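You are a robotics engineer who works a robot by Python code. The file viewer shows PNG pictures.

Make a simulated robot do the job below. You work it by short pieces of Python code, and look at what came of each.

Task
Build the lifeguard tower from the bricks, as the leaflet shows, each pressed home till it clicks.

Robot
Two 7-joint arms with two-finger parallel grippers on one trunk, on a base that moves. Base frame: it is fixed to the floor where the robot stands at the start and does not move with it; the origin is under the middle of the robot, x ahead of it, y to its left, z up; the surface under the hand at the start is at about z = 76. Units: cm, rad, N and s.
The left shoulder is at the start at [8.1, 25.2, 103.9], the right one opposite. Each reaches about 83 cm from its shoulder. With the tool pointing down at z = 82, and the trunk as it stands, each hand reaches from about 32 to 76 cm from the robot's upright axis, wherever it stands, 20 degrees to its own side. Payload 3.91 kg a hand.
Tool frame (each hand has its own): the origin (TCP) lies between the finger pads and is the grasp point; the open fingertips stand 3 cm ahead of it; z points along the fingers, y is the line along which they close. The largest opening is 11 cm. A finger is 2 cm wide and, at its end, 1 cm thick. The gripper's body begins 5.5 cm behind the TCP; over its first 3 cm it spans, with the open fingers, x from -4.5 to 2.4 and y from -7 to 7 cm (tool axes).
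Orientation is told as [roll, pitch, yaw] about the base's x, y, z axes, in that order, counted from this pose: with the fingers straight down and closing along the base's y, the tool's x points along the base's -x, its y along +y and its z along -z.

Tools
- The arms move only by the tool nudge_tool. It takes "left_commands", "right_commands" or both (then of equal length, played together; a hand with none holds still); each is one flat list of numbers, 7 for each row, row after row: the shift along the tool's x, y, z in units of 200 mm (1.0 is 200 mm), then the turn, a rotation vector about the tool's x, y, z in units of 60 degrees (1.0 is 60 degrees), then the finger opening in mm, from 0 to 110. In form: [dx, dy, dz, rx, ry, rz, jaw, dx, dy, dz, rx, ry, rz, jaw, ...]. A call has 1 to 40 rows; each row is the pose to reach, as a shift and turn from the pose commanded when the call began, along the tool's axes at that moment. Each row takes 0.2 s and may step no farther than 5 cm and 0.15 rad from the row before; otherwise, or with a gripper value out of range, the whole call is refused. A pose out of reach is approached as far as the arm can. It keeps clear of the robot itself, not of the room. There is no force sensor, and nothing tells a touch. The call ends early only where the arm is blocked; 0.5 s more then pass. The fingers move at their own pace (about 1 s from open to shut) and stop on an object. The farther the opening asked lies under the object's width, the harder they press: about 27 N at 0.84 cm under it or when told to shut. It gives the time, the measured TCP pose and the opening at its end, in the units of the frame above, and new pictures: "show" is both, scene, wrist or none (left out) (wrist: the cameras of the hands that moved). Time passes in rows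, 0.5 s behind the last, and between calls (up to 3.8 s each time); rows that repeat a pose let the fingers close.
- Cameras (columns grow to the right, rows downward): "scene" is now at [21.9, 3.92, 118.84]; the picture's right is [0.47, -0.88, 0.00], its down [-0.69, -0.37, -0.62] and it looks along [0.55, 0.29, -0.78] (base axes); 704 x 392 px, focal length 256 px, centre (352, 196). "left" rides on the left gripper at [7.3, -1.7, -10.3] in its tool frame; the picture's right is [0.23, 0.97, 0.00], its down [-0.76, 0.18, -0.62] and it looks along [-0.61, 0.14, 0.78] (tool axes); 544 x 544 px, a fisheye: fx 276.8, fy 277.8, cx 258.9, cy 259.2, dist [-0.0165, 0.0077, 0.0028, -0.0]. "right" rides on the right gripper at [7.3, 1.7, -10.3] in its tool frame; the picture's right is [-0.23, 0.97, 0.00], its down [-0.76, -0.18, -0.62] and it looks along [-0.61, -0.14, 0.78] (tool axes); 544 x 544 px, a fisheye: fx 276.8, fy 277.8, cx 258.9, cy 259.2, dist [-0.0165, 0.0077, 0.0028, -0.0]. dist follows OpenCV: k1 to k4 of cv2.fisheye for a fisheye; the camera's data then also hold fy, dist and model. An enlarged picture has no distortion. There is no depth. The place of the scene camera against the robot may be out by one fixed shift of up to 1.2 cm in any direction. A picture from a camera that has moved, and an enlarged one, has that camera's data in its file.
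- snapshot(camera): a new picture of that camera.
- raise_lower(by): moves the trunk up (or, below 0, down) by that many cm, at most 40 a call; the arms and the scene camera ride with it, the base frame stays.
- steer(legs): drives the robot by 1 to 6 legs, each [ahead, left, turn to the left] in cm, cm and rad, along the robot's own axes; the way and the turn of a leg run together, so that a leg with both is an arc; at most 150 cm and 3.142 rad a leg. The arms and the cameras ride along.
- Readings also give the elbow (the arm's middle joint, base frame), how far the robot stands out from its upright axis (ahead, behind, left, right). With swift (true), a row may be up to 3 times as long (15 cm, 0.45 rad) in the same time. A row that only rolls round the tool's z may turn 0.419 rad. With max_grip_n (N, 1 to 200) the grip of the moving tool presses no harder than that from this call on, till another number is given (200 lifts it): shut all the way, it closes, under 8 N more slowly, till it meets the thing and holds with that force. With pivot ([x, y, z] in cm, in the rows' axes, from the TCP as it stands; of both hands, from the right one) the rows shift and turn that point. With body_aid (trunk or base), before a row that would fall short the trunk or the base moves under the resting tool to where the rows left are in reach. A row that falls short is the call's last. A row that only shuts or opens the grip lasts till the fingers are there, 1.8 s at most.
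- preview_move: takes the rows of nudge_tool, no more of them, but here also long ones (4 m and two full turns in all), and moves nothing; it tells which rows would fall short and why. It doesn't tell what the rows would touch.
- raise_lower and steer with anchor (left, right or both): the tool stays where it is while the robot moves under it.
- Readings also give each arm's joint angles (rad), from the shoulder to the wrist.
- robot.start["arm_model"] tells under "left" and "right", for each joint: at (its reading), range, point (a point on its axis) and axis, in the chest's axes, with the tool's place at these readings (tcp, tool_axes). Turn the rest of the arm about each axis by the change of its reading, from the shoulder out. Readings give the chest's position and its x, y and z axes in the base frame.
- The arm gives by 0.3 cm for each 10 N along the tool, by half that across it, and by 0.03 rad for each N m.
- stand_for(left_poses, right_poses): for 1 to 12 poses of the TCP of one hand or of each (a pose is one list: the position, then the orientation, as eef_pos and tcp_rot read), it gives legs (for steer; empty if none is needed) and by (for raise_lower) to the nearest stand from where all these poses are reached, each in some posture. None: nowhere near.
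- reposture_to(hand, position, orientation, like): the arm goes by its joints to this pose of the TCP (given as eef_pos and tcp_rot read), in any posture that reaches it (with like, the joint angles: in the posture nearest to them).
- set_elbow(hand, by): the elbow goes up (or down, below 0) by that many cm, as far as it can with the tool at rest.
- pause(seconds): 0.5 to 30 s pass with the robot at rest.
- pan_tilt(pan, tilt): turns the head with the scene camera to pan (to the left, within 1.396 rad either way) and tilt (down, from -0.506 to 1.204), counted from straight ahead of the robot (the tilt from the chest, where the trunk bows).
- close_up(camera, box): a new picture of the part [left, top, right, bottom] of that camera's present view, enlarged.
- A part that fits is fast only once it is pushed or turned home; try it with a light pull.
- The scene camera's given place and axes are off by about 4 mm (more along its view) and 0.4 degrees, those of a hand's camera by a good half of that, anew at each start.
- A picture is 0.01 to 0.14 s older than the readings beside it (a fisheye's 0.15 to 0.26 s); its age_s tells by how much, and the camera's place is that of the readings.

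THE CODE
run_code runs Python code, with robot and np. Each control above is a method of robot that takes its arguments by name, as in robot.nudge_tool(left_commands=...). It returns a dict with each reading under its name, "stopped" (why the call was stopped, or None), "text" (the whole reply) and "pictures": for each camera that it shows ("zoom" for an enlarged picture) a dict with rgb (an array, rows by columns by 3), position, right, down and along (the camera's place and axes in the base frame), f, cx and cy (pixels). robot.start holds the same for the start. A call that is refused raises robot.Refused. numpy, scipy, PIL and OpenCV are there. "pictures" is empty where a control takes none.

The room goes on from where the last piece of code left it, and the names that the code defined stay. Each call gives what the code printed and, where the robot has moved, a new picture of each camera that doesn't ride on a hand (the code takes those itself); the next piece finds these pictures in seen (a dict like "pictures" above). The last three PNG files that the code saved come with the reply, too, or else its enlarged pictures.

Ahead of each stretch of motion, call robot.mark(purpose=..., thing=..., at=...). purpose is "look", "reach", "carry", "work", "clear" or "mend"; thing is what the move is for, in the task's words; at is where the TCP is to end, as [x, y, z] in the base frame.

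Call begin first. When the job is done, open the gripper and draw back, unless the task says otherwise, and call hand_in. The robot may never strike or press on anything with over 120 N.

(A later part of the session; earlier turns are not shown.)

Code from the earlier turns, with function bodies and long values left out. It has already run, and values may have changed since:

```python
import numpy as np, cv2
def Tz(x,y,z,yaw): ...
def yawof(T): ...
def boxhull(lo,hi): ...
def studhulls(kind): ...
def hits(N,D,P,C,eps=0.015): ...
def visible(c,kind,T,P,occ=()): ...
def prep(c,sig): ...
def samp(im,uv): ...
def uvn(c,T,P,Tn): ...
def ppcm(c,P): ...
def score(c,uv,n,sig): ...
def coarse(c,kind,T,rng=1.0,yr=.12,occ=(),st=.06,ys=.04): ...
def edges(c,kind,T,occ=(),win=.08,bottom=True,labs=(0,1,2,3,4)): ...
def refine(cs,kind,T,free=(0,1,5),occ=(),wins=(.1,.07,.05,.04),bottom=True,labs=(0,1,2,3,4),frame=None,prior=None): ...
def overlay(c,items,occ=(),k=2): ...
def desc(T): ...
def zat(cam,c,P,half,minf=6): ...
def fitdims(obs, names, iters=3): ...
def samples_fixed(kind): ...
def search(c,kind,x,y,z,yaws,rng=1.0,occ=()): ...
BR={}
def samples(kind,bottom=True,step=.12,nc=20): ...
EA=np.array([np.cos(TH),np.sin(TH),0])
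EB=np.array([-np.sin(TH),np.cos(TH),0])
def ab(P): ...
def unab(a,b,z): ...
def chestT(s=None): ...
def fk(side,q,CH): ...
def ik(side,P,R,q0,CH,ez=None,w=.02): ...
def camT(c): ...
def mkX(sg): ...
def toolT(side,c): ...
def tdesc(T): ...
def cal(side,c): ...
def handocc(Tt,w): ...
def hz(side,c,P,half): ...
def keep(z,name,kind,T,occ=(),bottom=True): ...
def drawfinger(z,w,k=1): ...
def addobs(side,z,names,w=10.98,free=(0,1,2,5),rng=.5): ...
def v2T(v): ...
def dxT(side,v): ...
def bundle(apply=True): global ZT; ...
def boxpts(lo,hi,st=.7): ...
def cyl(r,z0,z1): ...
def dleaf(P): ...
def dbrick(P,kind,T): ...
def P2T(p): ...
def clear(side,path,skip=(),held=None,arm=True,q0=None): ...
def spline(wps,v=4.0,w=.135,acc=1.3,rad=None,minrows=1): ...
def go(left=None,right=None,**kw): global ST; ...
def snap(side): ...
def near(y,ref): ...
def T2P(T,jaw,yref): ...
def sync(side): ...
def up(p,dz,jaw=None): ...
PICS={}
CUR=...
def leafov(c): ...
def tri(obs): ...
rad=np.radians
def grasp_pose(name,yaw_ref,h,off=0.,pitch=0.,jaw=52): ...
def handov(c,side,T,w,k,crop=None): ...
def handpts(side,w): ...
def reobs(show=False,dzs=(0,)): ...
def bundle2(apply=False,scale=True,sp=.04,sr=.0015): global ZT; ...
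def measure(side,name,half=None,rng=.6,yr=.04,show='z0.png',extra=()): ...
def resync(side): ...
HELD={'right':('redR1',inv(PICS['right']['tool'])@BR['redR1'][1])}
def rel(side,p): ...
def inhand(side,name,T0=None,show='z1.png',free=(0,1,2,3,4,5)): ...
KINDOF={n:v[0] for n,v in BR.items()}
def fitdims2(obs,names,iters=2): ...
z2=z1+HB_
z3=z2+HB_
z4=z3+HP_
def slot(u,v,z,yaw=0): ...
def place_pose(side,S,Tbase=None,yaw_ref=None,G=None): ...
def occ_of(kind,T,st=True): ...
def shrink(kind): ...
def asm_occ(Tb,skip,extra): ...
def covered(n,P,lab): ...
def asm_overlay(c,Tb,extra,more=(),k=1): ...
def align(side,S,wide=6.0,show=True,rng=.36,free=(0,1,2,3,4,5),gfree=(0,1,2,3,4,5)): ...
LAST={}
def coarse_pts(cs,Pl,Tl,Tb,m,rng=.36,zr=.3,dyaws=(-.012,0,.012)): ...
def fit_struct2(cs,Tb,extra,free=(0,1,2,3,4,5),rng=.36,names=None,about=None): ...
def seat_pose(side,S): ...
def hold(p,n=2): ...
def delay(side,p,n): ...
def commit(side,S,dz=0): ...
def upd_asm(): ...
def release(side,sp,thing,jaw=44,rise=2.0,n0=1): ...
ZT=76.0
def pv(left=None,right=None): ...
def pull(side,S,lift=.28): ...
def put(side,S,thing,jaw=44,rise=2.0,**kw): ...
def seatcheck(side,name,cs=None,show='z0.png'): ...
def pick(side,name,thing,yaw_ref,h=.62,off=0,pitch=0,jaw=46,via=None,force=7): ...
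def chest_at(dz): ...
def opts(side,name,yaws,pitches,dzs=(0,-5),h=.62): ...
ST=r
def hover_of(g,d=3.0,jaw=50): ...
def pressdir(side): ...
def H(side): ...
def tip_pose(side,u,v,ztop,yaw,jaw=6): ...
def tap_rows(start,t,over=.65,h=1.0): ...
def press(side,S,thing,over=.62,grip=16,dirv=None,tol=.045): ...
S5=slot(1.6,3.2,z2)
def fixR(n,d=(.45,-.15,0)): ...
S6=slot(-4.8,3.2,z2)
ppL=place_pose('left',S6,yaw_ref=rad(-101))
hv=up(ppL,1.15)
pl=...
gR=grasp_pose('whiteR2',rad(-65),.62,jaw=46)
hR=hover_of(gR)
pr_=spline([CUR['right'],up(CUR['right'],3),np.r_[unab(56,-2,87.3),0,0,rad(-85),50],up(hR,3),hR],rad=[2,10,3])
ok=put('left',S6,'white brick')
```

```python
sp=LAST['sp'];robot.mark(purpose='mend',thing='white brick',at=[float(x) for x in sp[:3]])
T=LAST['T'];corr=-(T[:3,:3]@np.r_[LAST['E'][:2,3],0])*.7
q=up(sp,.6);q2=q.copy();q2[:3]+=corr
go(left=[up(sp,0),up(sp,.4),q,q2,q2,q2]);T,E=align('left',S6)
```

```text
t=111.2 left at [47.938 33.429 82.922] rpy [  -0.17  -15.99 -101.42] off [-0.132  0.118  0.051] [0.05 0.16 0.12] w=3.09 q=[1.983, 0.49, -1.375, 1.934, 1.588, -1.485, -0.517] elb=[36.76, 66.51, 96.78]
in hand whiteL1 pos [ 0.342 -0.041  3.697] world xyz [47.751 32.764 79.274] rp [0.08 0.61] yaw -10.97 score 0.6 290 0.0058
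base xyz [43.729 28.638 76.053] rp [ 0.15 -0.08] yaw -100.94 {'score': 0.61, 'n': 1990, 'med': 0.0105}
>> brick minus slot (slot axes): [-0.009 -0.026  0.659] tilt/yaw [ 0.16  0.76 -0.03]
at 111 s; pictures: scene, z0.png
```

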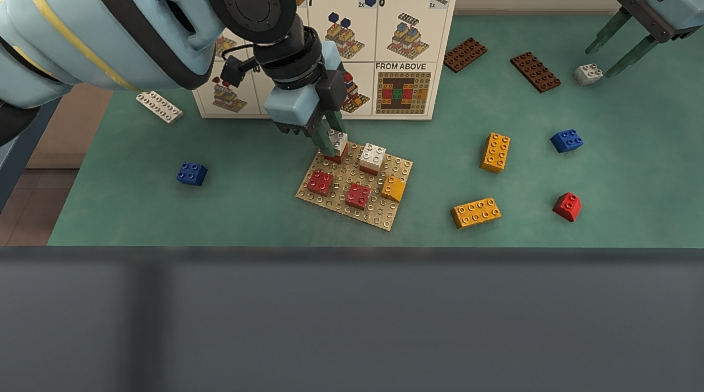

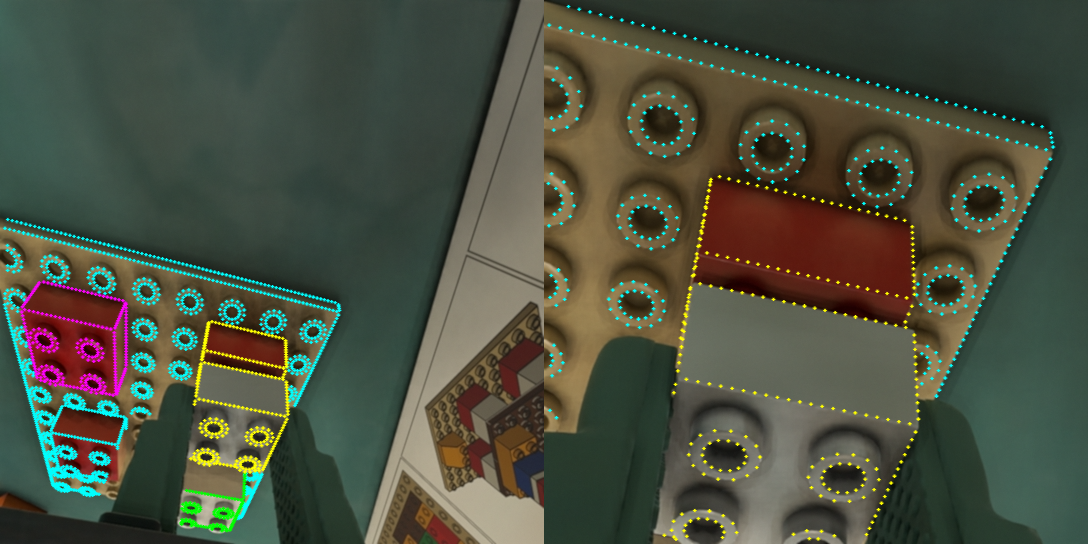

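```python
def press(side,S,thing,over=.62,grip=16,dirv=None,tol=.05):
    T=LAST['T'];BR['base'][1]=Tz(T[0,3],T[1,3],T[2,3],yawof(T));sp=seat_pose(side,S);h=CUR[side][2]-sp[2]
    if h>.8:
        go(**{side:[up(sp,(h+.6)/2),up(sp,.6),up(sp,.6),up(sp,.6)]});align(side,S);sp=seat_pose(side,S);h=CUR[side][2]-sp[2]
    LAST['sp']=sp;robot.mark(purpose='work',thing=thing,at=[float(x) for x in sp[:3]])
    rows=[up(sp,d) for d in(min(h,.6)-.04,.42,.22)];dv=pressdir(side) if dirv is None else dirv;k=max(3,int(np.ceil(over/.25)))
    for d in list(np.linspace(0,over,k+1))+[over,over]: p=sp.copy();p[:3]+=dv*d;rows.append(p)
    go(**{side:rows},max_grip_n=grip);LAST['zp']=PICS[side]['tool'][2,3]
    T,E=align(side,S);ok=-.12<E[2,3]<tol and np.hypot(*E[:2,3])<.1 and abs(LAST['e'][:2]).max()<1.2;LAST['Ep']=E.copy();print('SEATED' if ok else 'NOT SEATED');return ok
ok=put('left',S6,'white brick')
if ok:
    snap('right');measure('right','whiteR2',show=None);okR=pick('right','whiteR2','white brick',rad(-65))
```

```text
t=113.1 left at [48.007 33.383 82.305] rpy [   0.28  -16.16 -101.46] off [-0.072  0.168  0.689] [-0.21 -0.23  0.18] w=3.09 q=[1.969, 0.492, -1.381, 1.934, 1.569, -1.473, -0.52] elb=[36.78, 66.7, 96.39]
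in hand whiteL1 pos [ 0.336 -0.048  3.695] world xyz [47.837 32.697 78.663] rp [-0.24  0.38] yaw -11.08 score 0.62 287 0.0063
base xyz [43.814 28.609 76.08 ] rp [ 0.14 -0.1 ] yaw -101.03 {'score': 0.65, 'n': 1969, 'med': 0.0104}
>> brick minus slot (slot axes): [ 0.022 -0.027  0.024] tilt/yaw [-0.14  0.52 -0.05]
SEATED
t=114.2 left at [47.973 33.405 82.385] rpy [  -0.23  -15.95 -101.39] off [-0.122  0.109 -0.108] [0.09 0.21 0.1 ] w=3.09 q=[1.974, 0.489, -1.379, 1.929, 1.576, -1.484, -0.518] elb=[36.57, 66.29, 96.18]
in hand whiteL1 pos [ 0.332 -0.048  3.711] world xyz [47.773 32.73  78.725] rp [-0.02  0.78] yaw -11.10 score 0.64 282 0.0062
base xyz [43.738 28.656 76.159] rp [-0.03 -0.01] yaw -101.06 {'score': 0.63, 'n': 1913, 'med': 0.0109}
>> brick minus slot (slot axes): [ 0.027 -0.023  0.008] tilt/yaw [-0.01  0.76 -0.04]
pull: hand rose 0.08 gap grew -0.015 FAST
t=115.9 left at [48.073 33.432 84.19 ] rpy [  -0.03  -16.01 -101.48] off [-0.023  0.136 -0.023] [-0.    0.03  0.07] w=4.37 q=[1.998, 0.485, -1.351, 1.936, 1.609, -1.51, -0.506] elb=[37.06, 66.12, 97.14]
whiteR2 xyz [ 73.722 -12.373  75.913] rp [0. 0.] yaw 24.62 score 0.81 360 0.0046 moved [ 0.01 -0.03  0.02]
clearance {}
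t=119.1 right at [ 73.776 -12.426  79.629] rpy [ -0.31  -0.15 -65.48] off [0.036 0.028 0.048] [-0.27  0.22 -0.16] w=3.12 q=[2.014, 0.892, -1.393, 1.114, -1.688, 1.578, -1.618] elb=[44.11, -21.17, 98.86]
in hand whiteR2 pos [ 0.06  -0.005  3.599] world xyz [ 73.733 -12.39   76.029] rp [-0.3   0.29] yaw 24.53 score 0.69 290 0.0056
HELD
at 119 s; pictures: scene, z0.png, z1.png
```

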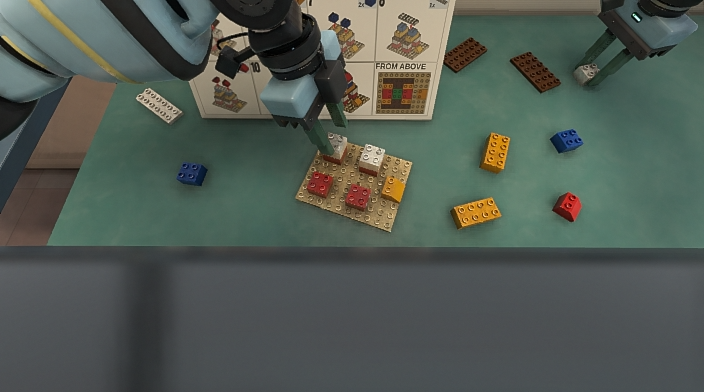

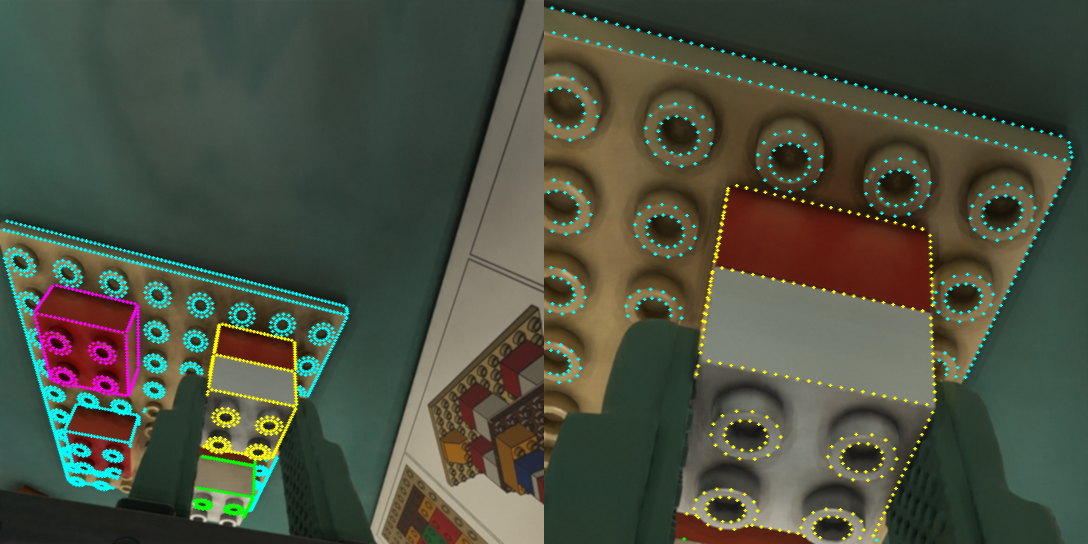

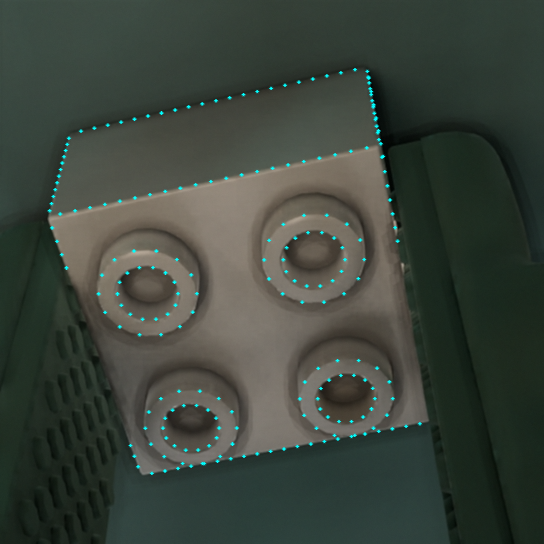

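```python
pull.__defaults__=(.36,)
gL=grasp_pose('whiteL2',rad(-23),.55,off=-.2,pitch=rad(-22),jaw=46);hL=hover_of(gL)
pl=spline([CUR['left'],up(CUR['left'],3),np.r_[unab(57,58,87.5),0,rad(-20),rad(-55),50],up(hL,2.5)+np.r_[2.5*EB-4*EA,0,0,0,0],hL],rad=[2,10,3])
S7=slot(1.6,-3.2,z2);ppR=place_pose('right',S7,yaw_ref=rad(-101));hv=up(ppR,1.05)
pr_=spline([CUR['right'],up(CUR['right'],5.5),up(hv,3),hv],rad=[3,2]);pr_=delay('right',pr_,len(pl)-len(pr_))
cl=clear('left',pl,skip=['whiteL2']);cr=clear('right',pr_,held=H('right'));print(len(pl),len(pr_),cl,cr)
assert pv(pl,pr_) and all(v[0]>2 for k,v in cl[0].items() if k in('leaf','wall','forearm-leaf'))
robot.mark(purpose='carry',thing='white brick',at=[float(x) for x in ppR[:3]])
r=go(left=hold(pl),right=hold(pr_),max_grip_n=14)
seatcheck('scene','whiteL1',show='z2.png')
measure('left','whiteL2',show='z1.png')
T,E=align('right',S7)
```

```text
19 19 ({'whiteL1': (1.1, (0, 'finger')), 'redL1': (3.0, (0, 'finger')), 'wall': (3.1, (18, 'finger')), 'redL2': (3.4, (0, 'finger'))}, array([ 1.96,  0.61, -1.09,  0.85,  1.35, -1.36, -0.4 ])) ({'redR2': (0.7, (18, 'brick')), 'whiteR1': (1.7, (15, 'brick')), 'slopeY': (1.8, (18, 'brick')), 'redR1': (2.5, (18, 'finger')), 'base': (2.6, (18, 'brick')), 'redL2': (3.3, (18, 'brick'))}, array([ 2.07,  0.26, -1.47,  2.11, -1.62,  1.69,  0.64]))
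preview: every row is in reach
t=123.4 left at [71.38 69.79 82.7 ] rpy [  0.05 -21.91 -22.97] off [-0.104  0.244 -0.006] [0.08 0.07 0.37] w=5.0 q=[2.026, 0.63, -1.272, 0.848, 1.484, -1.292, -0.393] elb=[34.18, 70.58, 98.43]
t=123.4 right at [40.314 27.806 83.18 ] rpy [  -0.25   -0.02 -101.36] off [ 0.03   0.167 -0.029] [ 0.03  0.25 -0.29] w=3.08 q=[2.068, 0.26, -1.471, 2.108, -1.62, 1.682, 0.637] elb=[50.56, -1.27, 98.51]
whiteL1 base xyz [43.418 28.288 75.783] rp [-0.39 -0.07] yaw -100.52 {'score': 0.65, 'n': 218, 'med': 0.0063} | z only 0.012 0.0108 | free [ 0.492 -0.752  1.397] 0.0068
whiteL2 xyz [72.368 69.224 76.051] rp [0. 0.] yaw -23.17 score 0.7 349 0.0055 moved [0.04 0.04 0.05]
in hand whiteR2 pos [0.087 0.003 3.576] world xyz [40.318 27.893 79.604] rp [0.14 0.2 ] yaw -11.24 score 0.66 281 0.0057
base xyz [43.515 28.805 75.94 ] rp [-0.37 -0.11] yaw -100.35 {'score': 0.66, 'n': 2583, 'med': 0.0116}
>> brick minus slot (slot axes): [-0.122  0.195  1.082] tilt/yaw [ 0.26 -0.16 -0.89]
at 123 s; pictures: scene, z2.png, z1.png, z0.png
```

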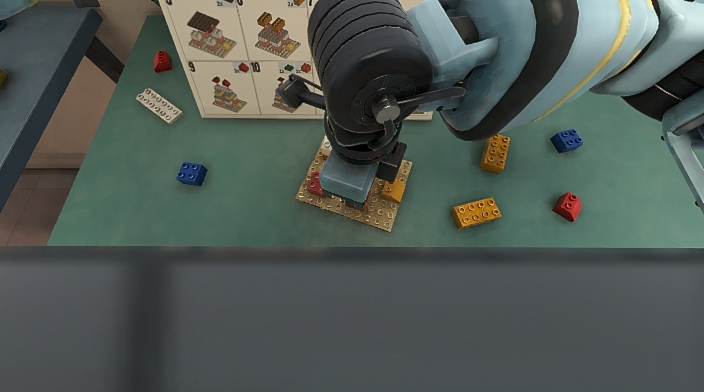

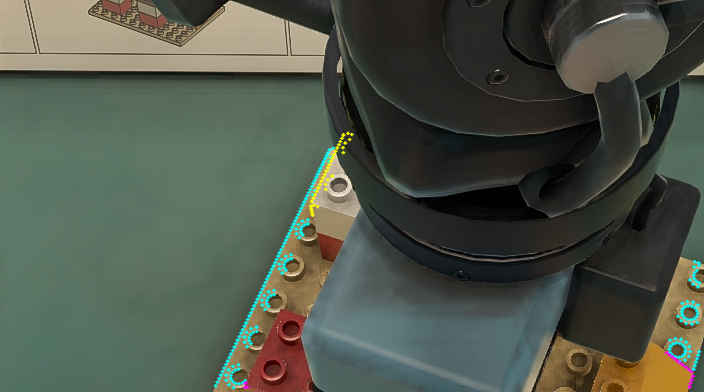

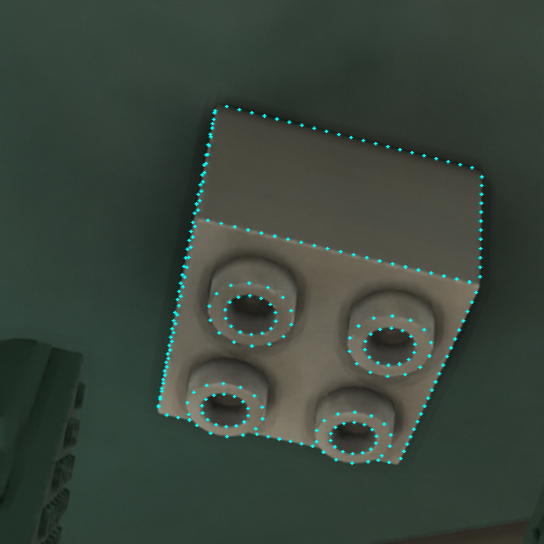

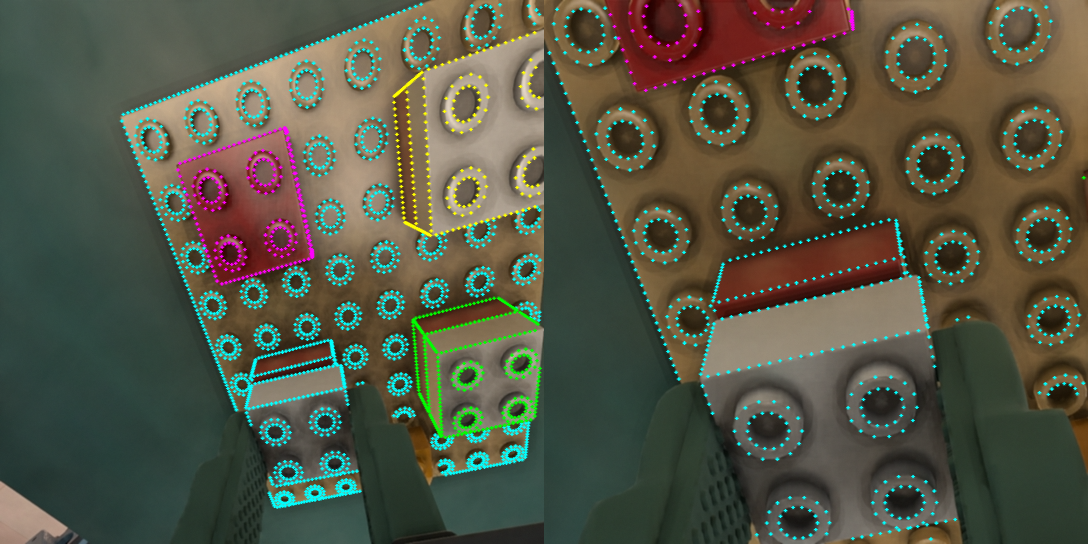

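```python
coarse_pts.__defaults__=(.36,.3,(-.024,-.012,0,.012,.024))
ok=put('right',S7,'white brick')
if ok:
    snap('left');measure('left','whiteL2',show=None);okL=pick('left','whiteL2','white brick',rad(-23),h=.52,off=-.2,pitch=rad(-22))
```

```text
t=124.3 right at [40.299 27.595 82.738] rpy [  -0.14    0.05 -100.26] off [0.235 0.041 0.009] [ 0.07  0.12 -0.08] w=3.08 q=[2.061, 0.262, -1.478, 2.119, -1.632, 1.679, 0.627] elb=[50.7, -1.22, 98.19]
in hand whiteR2 pos [0.084 0.    3.585] world xyz [40.307 27.682 79.153] rp [0.26 0.1 ] yaw -10.19 score 0.68 285 0.0063
base xyz [43.77  28.738 76.042] rp [-0.31 -0.09] yaw -100.35 {'score': 0.63, 'n': 2408, 'med': 0.0106}
>> brick minus slot (slot axes): [ 0.066 -0.034  0.531] tilt/yaw [ 0.35 -0.21  0.15]
t=126.2 right at [40.217 27.764 82.134] rpy [  -0.27    0.03 -100.4 ] off [0.111 0.151 0.558] [ 0.08  0.26 -0.07] w=3.1 q=[2.051, 0.26, -1.489, 2.112, -1.646, 1.672, 0.62] elb=[50.72, -1.11, 98.26]
in hand whiteR2 pos [0.081 0.008 3.567] world xyz [40.224 27.847 78.567] rp [-0.09  0.15] yaw -10.32 score 0.67 275 0.0064
base xyz [43.637 28.846 75.986] rp [-0.41 -0.11] yaw -100.48 {'score': 0.65, 'n': 2414, 'med': 0.011}
>> brick minus slot (slot axes): [ 0.009  0.007 -0.004] tilt/yaw [ 0.02 -0.27  0.15]
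SEATED
t=127.3 right at [40.138 27.717 82.445] rpy [  -0.26   -0.06 -100.4 ] off [ 0.031  0.105 -0.111] [-0.01  0.26 -0.07] w=3.1 q=[2.056, 0.26, -1.48, 2.114, -1.635, 1.677, 0.623] elb=[50.63, -1.45, 98.17]
in hand whiteR2 pos [0.08  0.01  3.563] world xyz [40.146 27.793 78.882] rp [-0.27  0.08] yaw -10.27 score 0.66 275 0.0063
base xyz [43.556 28.79  76.295] rp [-0.42 -0.22] yaw -100.48 {'score': 0.65, 'n': 2404, 'med': 0.0114}
>> brick minus slot (slot axes): [ 0.01   0.009 -0.002] tilt/yaw [-0.06 -0.34  0.21]
pull: hand rose 0.31 gap grew 0.003 FAST
t=128.9 right at [40.148 27.722 84.21 ] rpy [  -0.07    0.1  -100.46] off [0.041 0.11  0.013] [ 0.11  0.05 -0.13] w=4.37 q=[2.082, 0.257, -1.449, 2.117, -1.599, 1.7, 0.63] elb=[50.91, -1.23, 99.05]
whiteL2 xyz [72.393 69.191 76.022] rp [0. 0.] yaw -23.19 score 0.71 348 0.005 moved [ 0.02 -0.03 -0.03]
clearance {'wall': (3.1, (0, 'finger'))}
t=131.7 left at [71.604 69.303 79.703] rpy [  0.07 -21.87 -23.69] off [-0.03  -0.043 -0.035] [ 0.11  0.09 -0.15] w=3.1 q=[1.979, 0.609, -1.265, 0.819, 1.475, -1.246, -0.422] elb=[34.59, 69.81, 97.12]
in hand whiteL2 pos [ 0.614 -0.023  3.797] world xyz [72.37  68.947 75.951] rp [ 0.17 -0.12] yaw -23.28 score 0.54 290 0.0048
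HELD
at 132 s; pictures: scene, z0.png, z1.png
```

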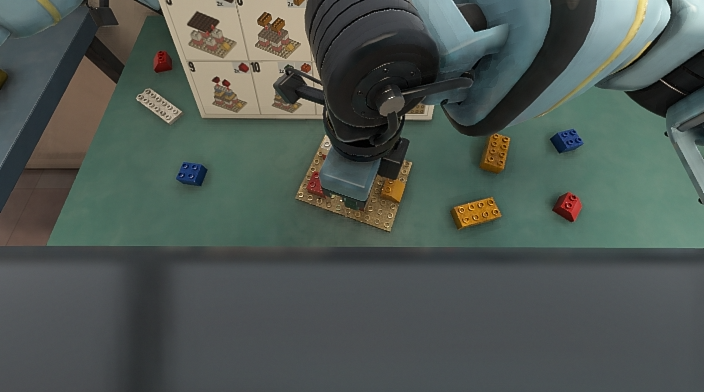

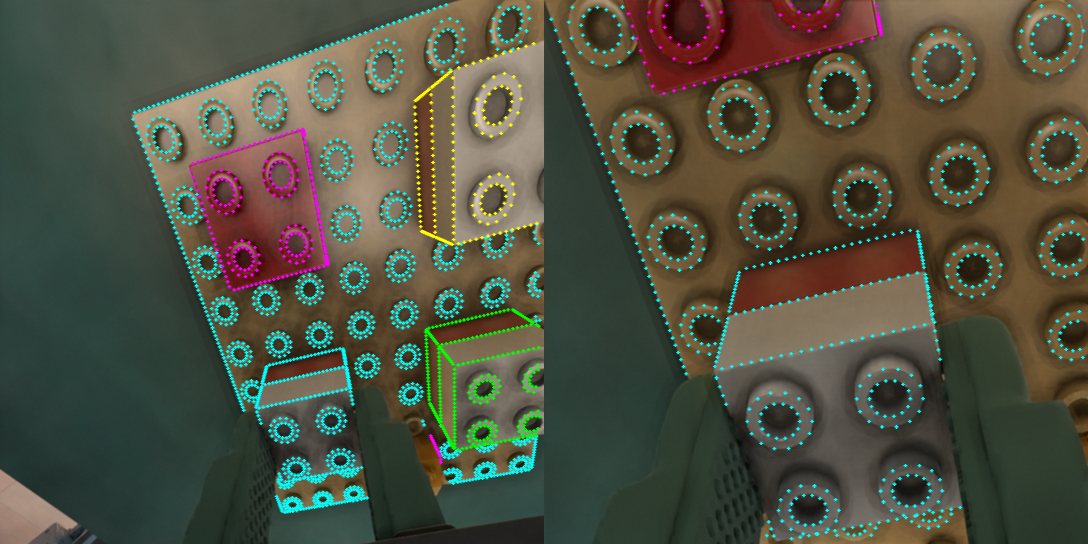

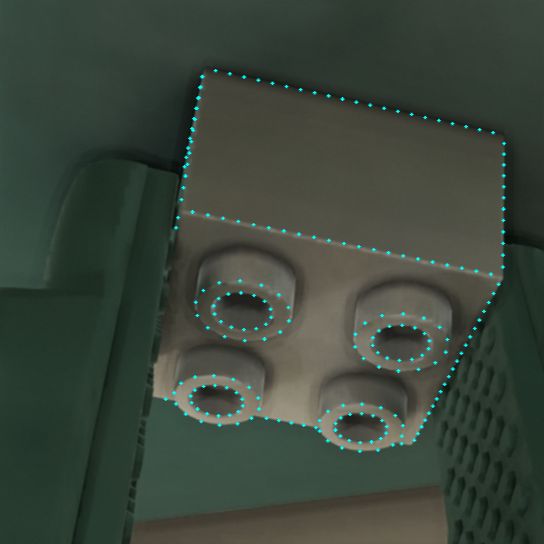

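```python
S8=slot(-4.8,-3.2,z2);ppL=place_pose('left',S8,yaw_ref=rad(-11));hv=up(ppL,1.05)
pl=spline([CUR['left'],up(CUR['left'],5.5)+np.r_[1.0*EB-1*EA,0,0,0,0],np.r_[unab(60,58.5,87),0,rad(-22),rad(-18),0],up(hv,3),hv],rad=[2.5,10,2])
BR['brown1'][1]=Tz(75.85,11.2,ZT,rad(-41.0))
gR=grasp_pose('brown1',rad(-131),.1,off=.8,jaw=108);hR=hover_of(gR,2.6,110);print(gR)
pr_=spline([CUR['right'],up(CUR['right'],3.2),np.r_[unab(56,-6,87.5),0,0,rad(-112),90],np.r_[unab(74,-7.5,86),0,0,rad(-131),110],up(hR,1.5),hR],rad=[2,8,4,1.5])
cl=clear('left',pl,held=H('left'));cr=clear('right',pr_,skip=['brown1']);print(len(pl),len(pr_),cl,cr,clear('right',[gR],skip=['brown1'],arm=False))
pv(pl,pr_)
```

```text
[ 76.375  11.804  79.1     0.      0.     -2.286 108.   ]
19 17 ({'redL2': (0.6, (18, 'brick')), 'whiteR2': (2.2, (18, 'finger')), 'redR2': (2.5, (18, 'finger')), 'base': (2.6, (18, 'brick')), 'leaf': (3.1, (4, 'body')), 'whiteL1': (3.2, (17, 'brick')), 'wall': (3.3, (0, 'body')), 'redL1': (3.3, (18, 'brick'))}, array([ 2.01,  0.47, -1.46,  2.44,  1.11, -1.71,  1.55])) ({'whiteR2': (1.4, (0, 'finger')), 'whiteR1': (1.9, (0, 'finger')), 'wall': (2.4, (15, 'cam')), 'forearm-leaf': (2.8, 16), 'leaf': (3.0, (16, 'wrist')), 'redR2': (3.2, (0, 'finger'))}, array([ 2.06,  0.37, -1.35,  0.89, -1.77,  1.64, -0.18])) ({'wall': (2.4, (0, 'cam')), 'leaf': (2.9, (0, 'wrist'))}, array([ 2.08,  0.26, -1.45,  2.12, -1.6 ,  1.7 ,  0.63]))
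preview: every row is in reach
at 132 s; pictures: scene
```

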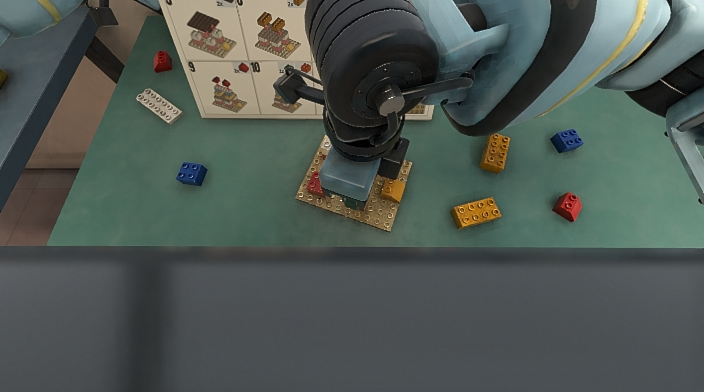

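```python
robot.mark(purpose='carry',thing='white brick',at=[float(x) for x in ppL[:3]])
r=go(left=hold(pl),right=hold(pr_),max_grip_n=14)
seatcheck('scene','whiteR2',show='z2.png')
measure('right','brown1',show='z1.png')
T,E=align('left',S8)
```

```text
t=136.0 left at [40.475 34.431 83.393] rpy [  0.01 -21.98 -10.77] off [0.026 0.156 0.033] [0.01 0.01 0.1 ] w=3.11 q=[1.991, 0.478, -1.44, 2.443, 1.11, -1.723, 1.534] elb=[36.98, 65.93, 96.46]
t=136.0 right at [76.521 11.782 81.727] rpy [  -0.01    0.1  -130.88] off [ 0.146 -0.022  0.027] [ 0.08 -0.06  0.12] w=10.76 q=[2.082, 0.374, -1.384, 0.888, -1.735, 1.628, -0.187] elb=[50.39, -5.19, 99.29]
whiteR2 base xyz [43.465 28.332 75.76 ] rp [-0.4  -0.32] yaw -100.62 {'score': 0.62, 'n': 1238, 'med': 0.0092} | z only 0.001 0.0123 | free [ 0.014  0.019 -0.036] 0.0091
brown1 xyz [75.887 11.397 75.98 ] rp [0. 0.] yaw -40.42 score 0.5 979 0.0073 moved [ 0.04  0.2  -0.02]
in hand whiteL2 pos [ 0.628 -0.03   3.791] world xyz [41.292 34.245 79.642] rp [-0.07  0.18] yaw -10.48 score 0.61 290 0.0046
base xyz [43.648 28.721 75.982] rp [-0.08  0.11] yaw -99.82 {'score': 0.66, 'n': 2209, 'med': 0.0127}
>> brick minus slot (slot axes): [-0.248 -0.069  1.086] tilt/yaw [-0.18  0.1  -0.66]
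at 136 s; pictures: scene, z2.png, z1.png, z0.png
```

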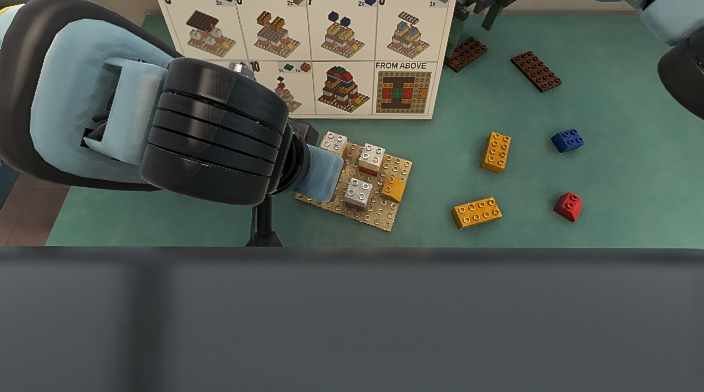

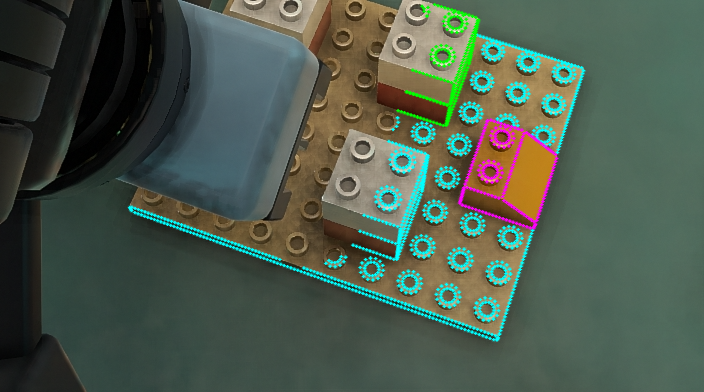

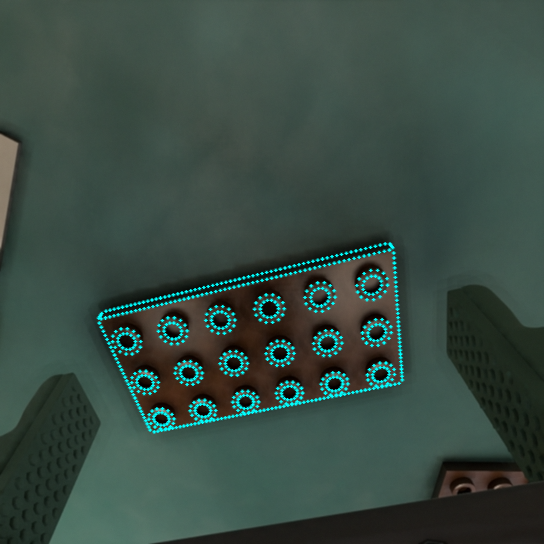

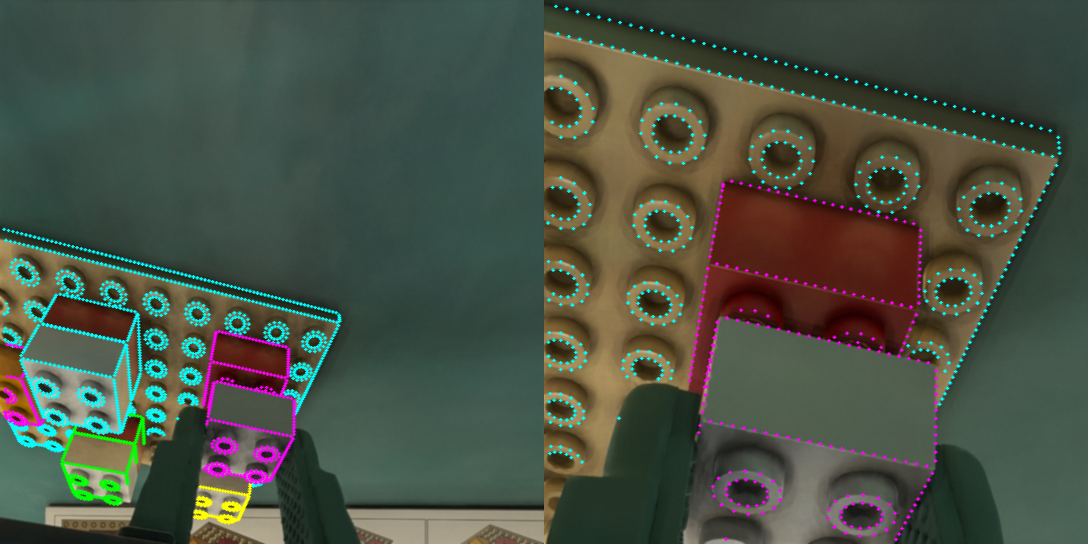

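```python
ok=put('left',S8,'white brick',over=.66)
```

```text
t=136.9 left at [40.361 34.104 82.858] rpy [ -0.06 -21.86 -10.22] off [-0.111  0.092 -0.016] [-0.03  0.15 -0.04] w=3.11 q=[1.979, 0.466, -1.452, 2.44, 1.091, -1.726, 1.548] elb=[37.27, 65.82, 96.0]
in hand whiteL2 pos [ 0.621 -0.029  3.81 ] world xyz [41.183 33.922 79.09 ] rp [-0.07  0.31] yaw -9.90 score 0.61 289 0.0048
base xyz [43.522 28.617 76.034] rp [-0.08  0.01] yaw -100.14 {'score': 0.65, 'n': 2024, 'med': 0.0128}
>> brick minus slot (slot axes): [-0.012 -0.04   0.491] tilt/yaw [-0.08  0.24  0.24]
t=138.8 left at [40.466 34.182 82.31 ] rpy [  0.03 -22.23 -10.38] off [-0.157  0.206  0.541] [-0.02 -0.23  0.07] w=3.07 q=[1.967, 0.468, -1.466, 2.436, 1.063, -1.719, 1.543] elb=[36.99, 65.85, 95.73]
in hand whiteL2 pos [ 0.63  -0.038  3.785] world xyz [41.294 33.994 78.568] rp [-0.24 -0.16] yaw -10.39 score 0.63 286 0.005
base xyz [43.567 28.728 76.007] rp [-0.07  0.07] yaw -100.25 {'score': 0.64, 'n': 2091, 'med': 0.013}
>> brick minus slot (slot axes): [ 0.019  0.024 -0.009] tilt/yaw [-0.31 -0.23 -0.14]
SEATED
t=139.9 left at [40.528 34.289 82.642] rpy [  0.09 -21.8  -10.24] off [ 0.018  0.292 -0.1  ] [0.12 0.18 0.24] w=3.07 q=[1.979, 0.468, -1.47, 2.435, 1.082, -1.714, 1.548] elb=[37.29, 66.12, 96.28]
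in hand whiteL2 pos [ 0.639 -0.036  3.774] world xyz [41.318 34.116 78.901] rp [-0.13  0.44] yaw -10.09 score 0.62 291 0.0057
base xyz [43.617 28.856 76.306] rp [-0.35  0.18] yaw -100.01 {'score': 0.62, 'n': 2071, 'med': 0.0129}
>> brick minus slot (slot axes): [0.011 0.007 0.   ] tilt/yaw [-0.31  0.09 -0.08]
pull: hand rose 0.33 gap grew 0.009 FAST
t=141.5 left at [40.542 34.197 84.249] rpy [  0.03 -21.85 -10.35] off [ 0.032  0.201 -0.133] [0.06 0.14 0.11] w=4.39 q=[2.005, 0.464, -1.424, 2.438, 1.136, -1.735, 1.548] elb=[37.4, 66.18, 97.3]
at 142 s; pictures: scene, z0.png
```

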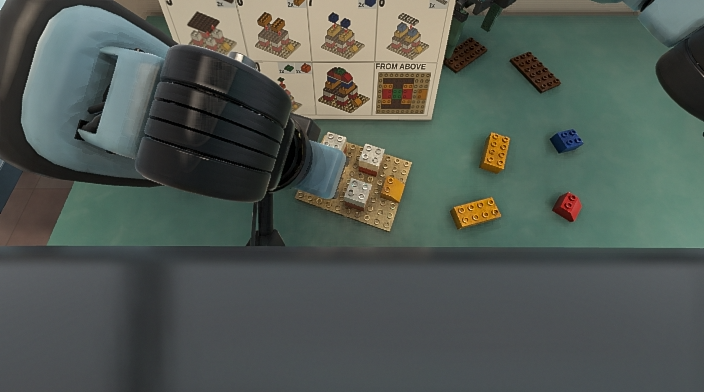

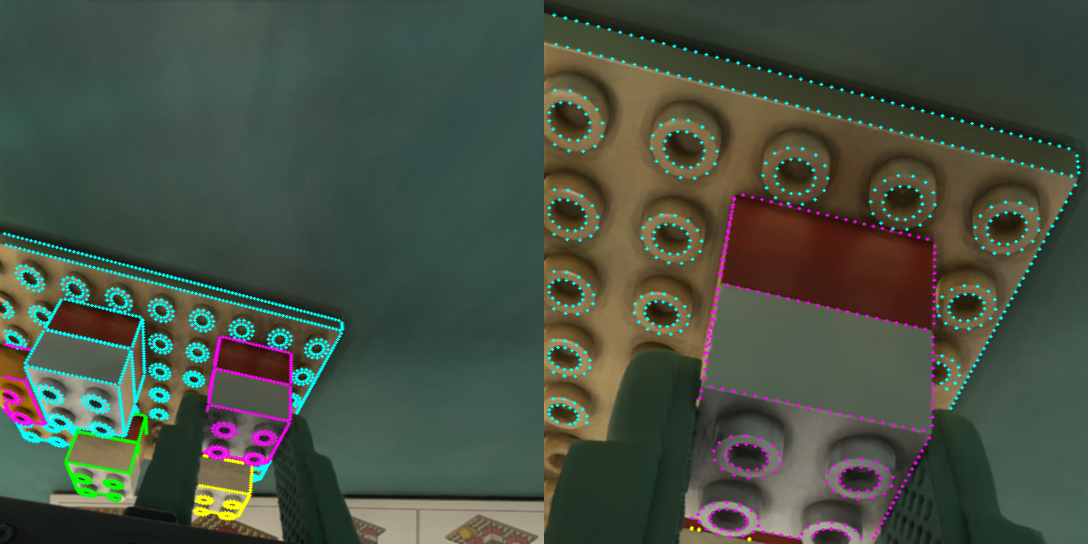

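```python
snap('right');measure('right','brown1',show=None)
okR=pick('right','brown1','brown plate',rad(-131),h=.08,off=.8,jaw=110)
```

```text
brown1 xyz [75.888 11.395 75.987] rp [0. 0.] yaw -40.44 score 0.54 967 0.0077 moved [ 0.   -0.    0.01]
clearance {'wall': (2.4, (0, 'cam')), 'leaf': (2.7, (4, 'wrist'))}
t=143.8 right at [76.35  12.047 79.022] rpy [  -0.08    0.   -130.88] off [ 0.086  0.01  -0.016] [ 0.06  0.06 -0.33] w=9.54 q=[2.037, 0.365, -1.396, 0.88, -1.749, 1.583, -0.187] elb=[50.24, -4.47, 97.84]
in hand brown1 pos [-0.816  0.005  3.032] world xyz [75.816 11.43  75.99 ] rp [-0.12  0.15] yaw -40.52 score 0.51 948 0.0076
HELD
at 144 s; pictures: scene, z1.png
```

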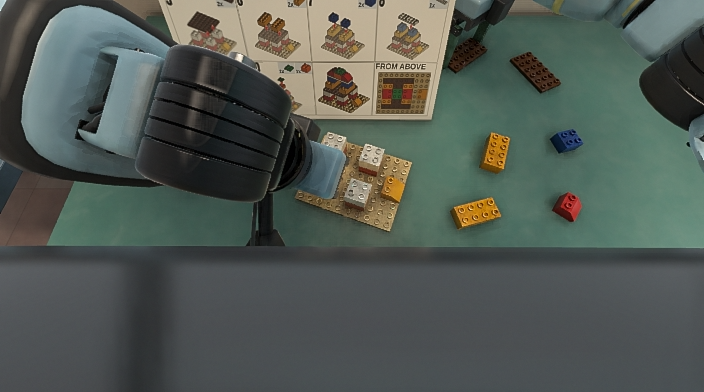

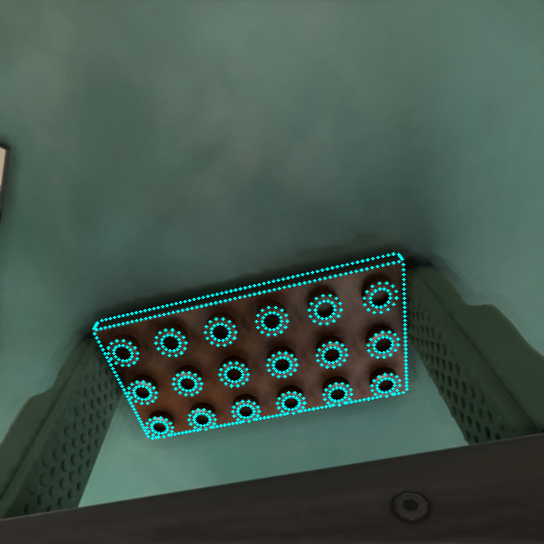

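```python
def H(side): return (KINDOF[HELD[side][0]],HELD[side][1],ST[side+'_width'])
S9=slot(-1.6,2.4,z3);ppR=place_pose('right',S9,yaw_ref=rad(-190));hv=up(ppR,1.05);print(ppR)
pr_=spline([CUR['right'],up(CUR['right'],4.5)+np.r_[-1*EB,0,0,0,0],np.r_[unab(71,-8.5,86),0,0,rad(-137),0],np.r_[unab(54,-2,87),0,0,rad(-165),0],up(hv,2.5),hv],rad=[2,4,9,2])
gL=grasp_pose('blueL',rad(1),.62,jaw=46);hL=hover_of(gL)
pl=spline([CUR['left'],up(CUR['left'],2.8),up(hL,3),hL],rad=[2,3])
cl=clear('left',pl,skip=['blueL']);cr=clear('right',pr_,held=H('right'));print(len(pl),len(pr_),cl,cr)
assert pv(pl,pr_) and all(v[0]>2 for k,v in cr[0].items() if k in('leaf','wall','forearm-leaf'))
robot.mark(purpose='carry',thing='brown plate',at=[float(x) for x in ppR[:3]])
r=go(left=hold(pl),right=hold(pr_),max_grip_n=12)
T,E=align('right',S9,wide=7)
```

```text
[47.062 29.873 83.512  0.     0.    -3.322  0.   ]
10 17 ({'whiteL2': (1.2, (0, 'finger')), 'whiteR2': (1.7, (0, 'finger')), 'redL2': (3.1, (0, 'finger')), 'redR2': (3.3, (0, 'finger'))}, array([ 1.84,  1.1 , -1.21,  2.31,  1.5 , -1.72,  1.03])) ({'whiteR1': (0.6, (16, 'brick')), 'whiteL1': (0.7, (16, 'brick')), 'whiteR2': (1.8, (16, 'brick')), 'whiteL2': (1.8, (16, 'brick')), 'wall': (2.5, (0, 'cam')), 'redR1': (2.6, (16, 'brick')), 'redL1': (2.6, (16, 'brick')), 'slopeY': (2.7, (16, 'finger')), 'leaf': (2.9, (0, 'wrist')), 'forearm-leaf': (2.9, 0), 'redR2': (3.1, (16, 'brick')), 'redL2': (3.1, (16, 'brick'))}, array([ 2.03,  0.23, -1.37,  1.87, -1.66,  1.77,  1.97]))
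preview: every row is in reach
t=147.7 left at [39.737 55.678 82.555] rpy [-0.2  -0.16  1.68] off [-0.083  0.335 -0.065] [-0.2  -0.17  0.22] w=4.98 q=[1.899, 1.119, -1.278, 2.306, 1.511, -1.679, 1.028] elb=[20.58, 79.58, 98.25]
t=147.7 right at [47.191 29.918 84.683] rpy [ -0.1   -0.15 169.67] off [0.129 0.046 0.121] [0.12 0.13 0.04] w=9.52 q=[2.073, 0.237, -1.422, 1.864, -1.627, 1.714, 1.963] elb=[50.63, -0.52, 99.16]
in hand brown1 pos [-0.816 -0.     3.048] world xyz [46.381 30.071 81.637] rp [-0.22  0.24] yaw -99.97 score 0.62 945 0.0084
base xyz [43.709 28.766 76.136] rp [0.15 0.1 ] yaw -100.22 {'score': 0.64, 'n': 1670, 'med': 0.0111}
>> brick minus slot (slot axes): [-0.168  0.012  1.011] tilt/yaw [-0.37  0.15  0.25]
at 148 s; pictures: scene, z0.png
```

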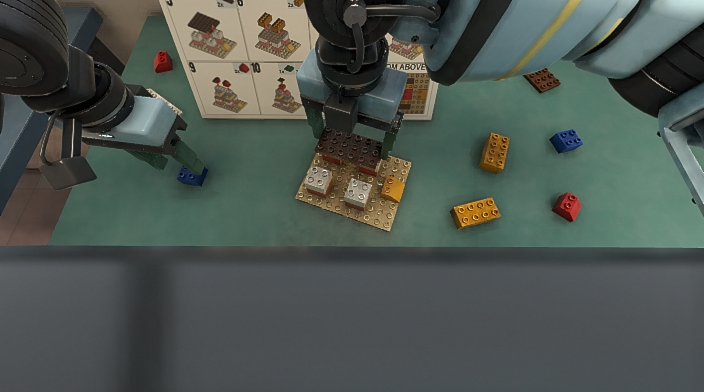

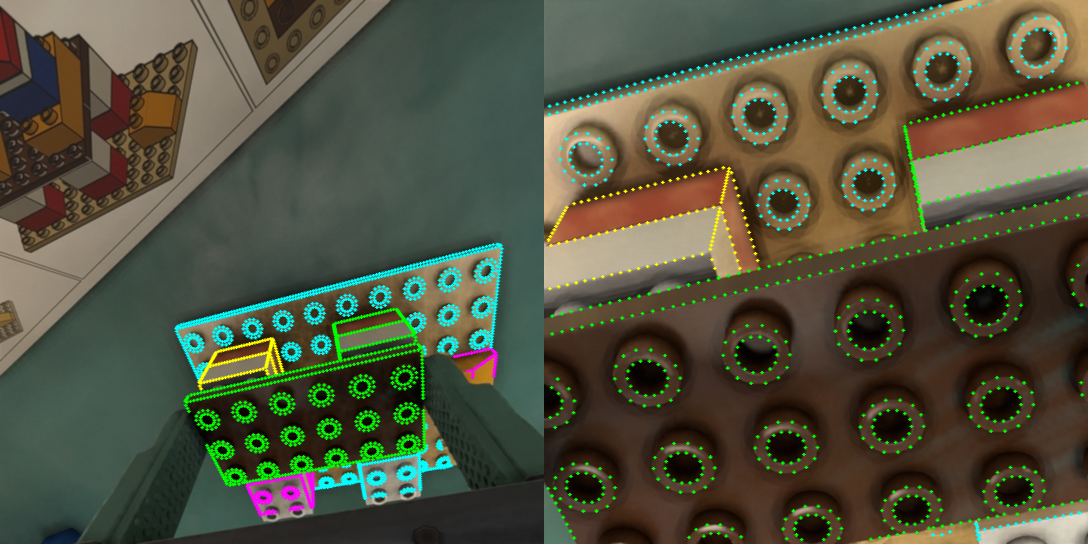

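```python
CUR['left'][1]+=.15
align.__defaults__=(6.5,True,.36,(0,1,2,3,4,5),(0,1,2,3,4,5))
ok=press('right',S9,'brown plate',over=.95,grip=16)
```

```text
t=148.6 right at [47.127 29.764 84.144] rpy [ -0.14  -0.31 169.07] off [ 0.104  0.057 -0.006] [ 0.2   0.28 -0.31] w=9.52 q=[2.066, 0.243, -1.429, 1.869, -1.635, 1.709, 1.972] elb=[50.82, -0.63, 98.86]
in hand brown1 pos [-0.814 -0.002  3.046] world xyz [46.313 29.931 81.103] rp [-0.41  0.27] yaw -100.55 score 0.61 947 0.0075
base xyz [43.645 28.781 76.   ] rp [-0.06  0.09] yaw -100.33 {'score': 0.64, 'n': 1658, 'med': 0.0097}
>> brick minus slot (slot axes): [-0.018  0.013  0.623] tilt/yaw [-0.35  0.18 -0.21]
t=150.7 right at [47.21  29.839 83.5  ] rpy [ -0.19   0.12 169.74] off [0.203 0.143 0.924] [ 0.17 -0.15  0.14] w=9.48 q=[2.056, 0.243, -1.438, 1.871, -1.653, 1.7, 1.962] elb=[50.8, -0.83, 98.42]
in hand brown1 pos [-0.804 -0.013  2.894] world xyz [46.429 30.004 80.605] rp [-0.2   1.83] yaw -100.04 score 0.46 940 0.0075
base xyz [43.799 28.836 76.021] rp [-0. -0.] yaw -99.97 {'score': 0.62, 'n': 1617, 'med': 0.0101}
>> brick minus slot (slot axes): [-0.005 -0.012  0.104] tilt/yaw [-0.19  1.83 -0.07]
NOT SEATED
at 151 s; pictures: scene, z0.png
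```

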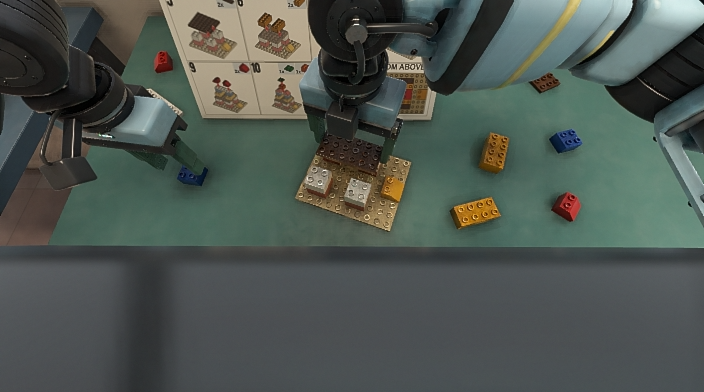

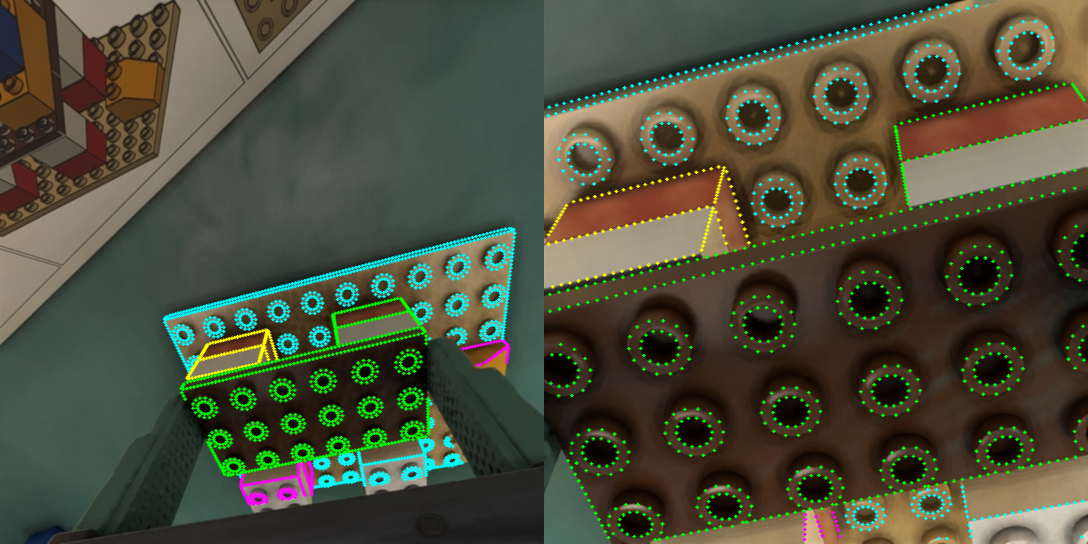

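```python
def tap(side,u,v,ztop,yaw,thing,jaw,over,first_open=None,h=.7,via=None):
    t=tip_pose(side,u,v,ztop+.43,yaw,jaw);s=CUR[side].copy();rows=[]
    if first_open is not None:
        sp=LAST['sp'];rows=[up(sp,-.25),up(sp,0),up(sp,0,first_open)];s=rows[-1]
    a=up(s,t[2]+h-s[2]);b=up(t,h);n=max(2,int(np.ceil(abs(a[2]-s[2])/.7)));rows+=list(np.linspace(s,a,n+1)[1:])
    m=max(3,int(np.ceil(max(abs(b[6]-a[6])/18,np.linalg.norm(b[:3]-a[:3])/1.5,np.linalg.norm(b[3:6]-a[3:6])/.1))));rows+=list(a+(b-a)*((1-np.cos(np.linspace(0,np.pi,m+1)[1:]))/2)[:,None]);k=int(np.ceil(over/.3))
    rows+=[up(t,.35)]+[up(t,-d) for d in np.linspace(0,over,k+1)]+[up(t,-over)]*2
    robot.mark(purpose='work',thing=thing,at=[float(x) for x in t[:3]]);go(**{side:rows});print('tip z above nominal',round(PICS[side]['tool'][2,3]-t[2],2));LAST['tap']=t;return t
commit('right',S9)
t=tap('right',-1.6,3.2,z4,rad(-90),'brown plate',70,1.25,first_open=108)
seatcheck('right','brown1')
```

```text
t=154.6 right at [47.294 30.021 84.428] rpy [  0.03   0.09 169.98] off [0.066 0.163 1.128] [-0.05 -0.08 -0.05] w=7.23 q=[2.07, 0.23, -1.422, 1.852, -1.634, 1.721, 1.95] elb=[50.87, -0.15, 99.23]
tip z above nominal -0.12
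brown1 base xyz [43.568 28.553 75.915] rp [-0.18  0.12] yaw -100.31 {'score': 0.61, 'n': 1852, 'med': 0.0086} | z only -0.023 0.0072 | free [-0.003 -0.01  -0.038] 0.0075
at 155 s; pictures: scene, z0.png
```

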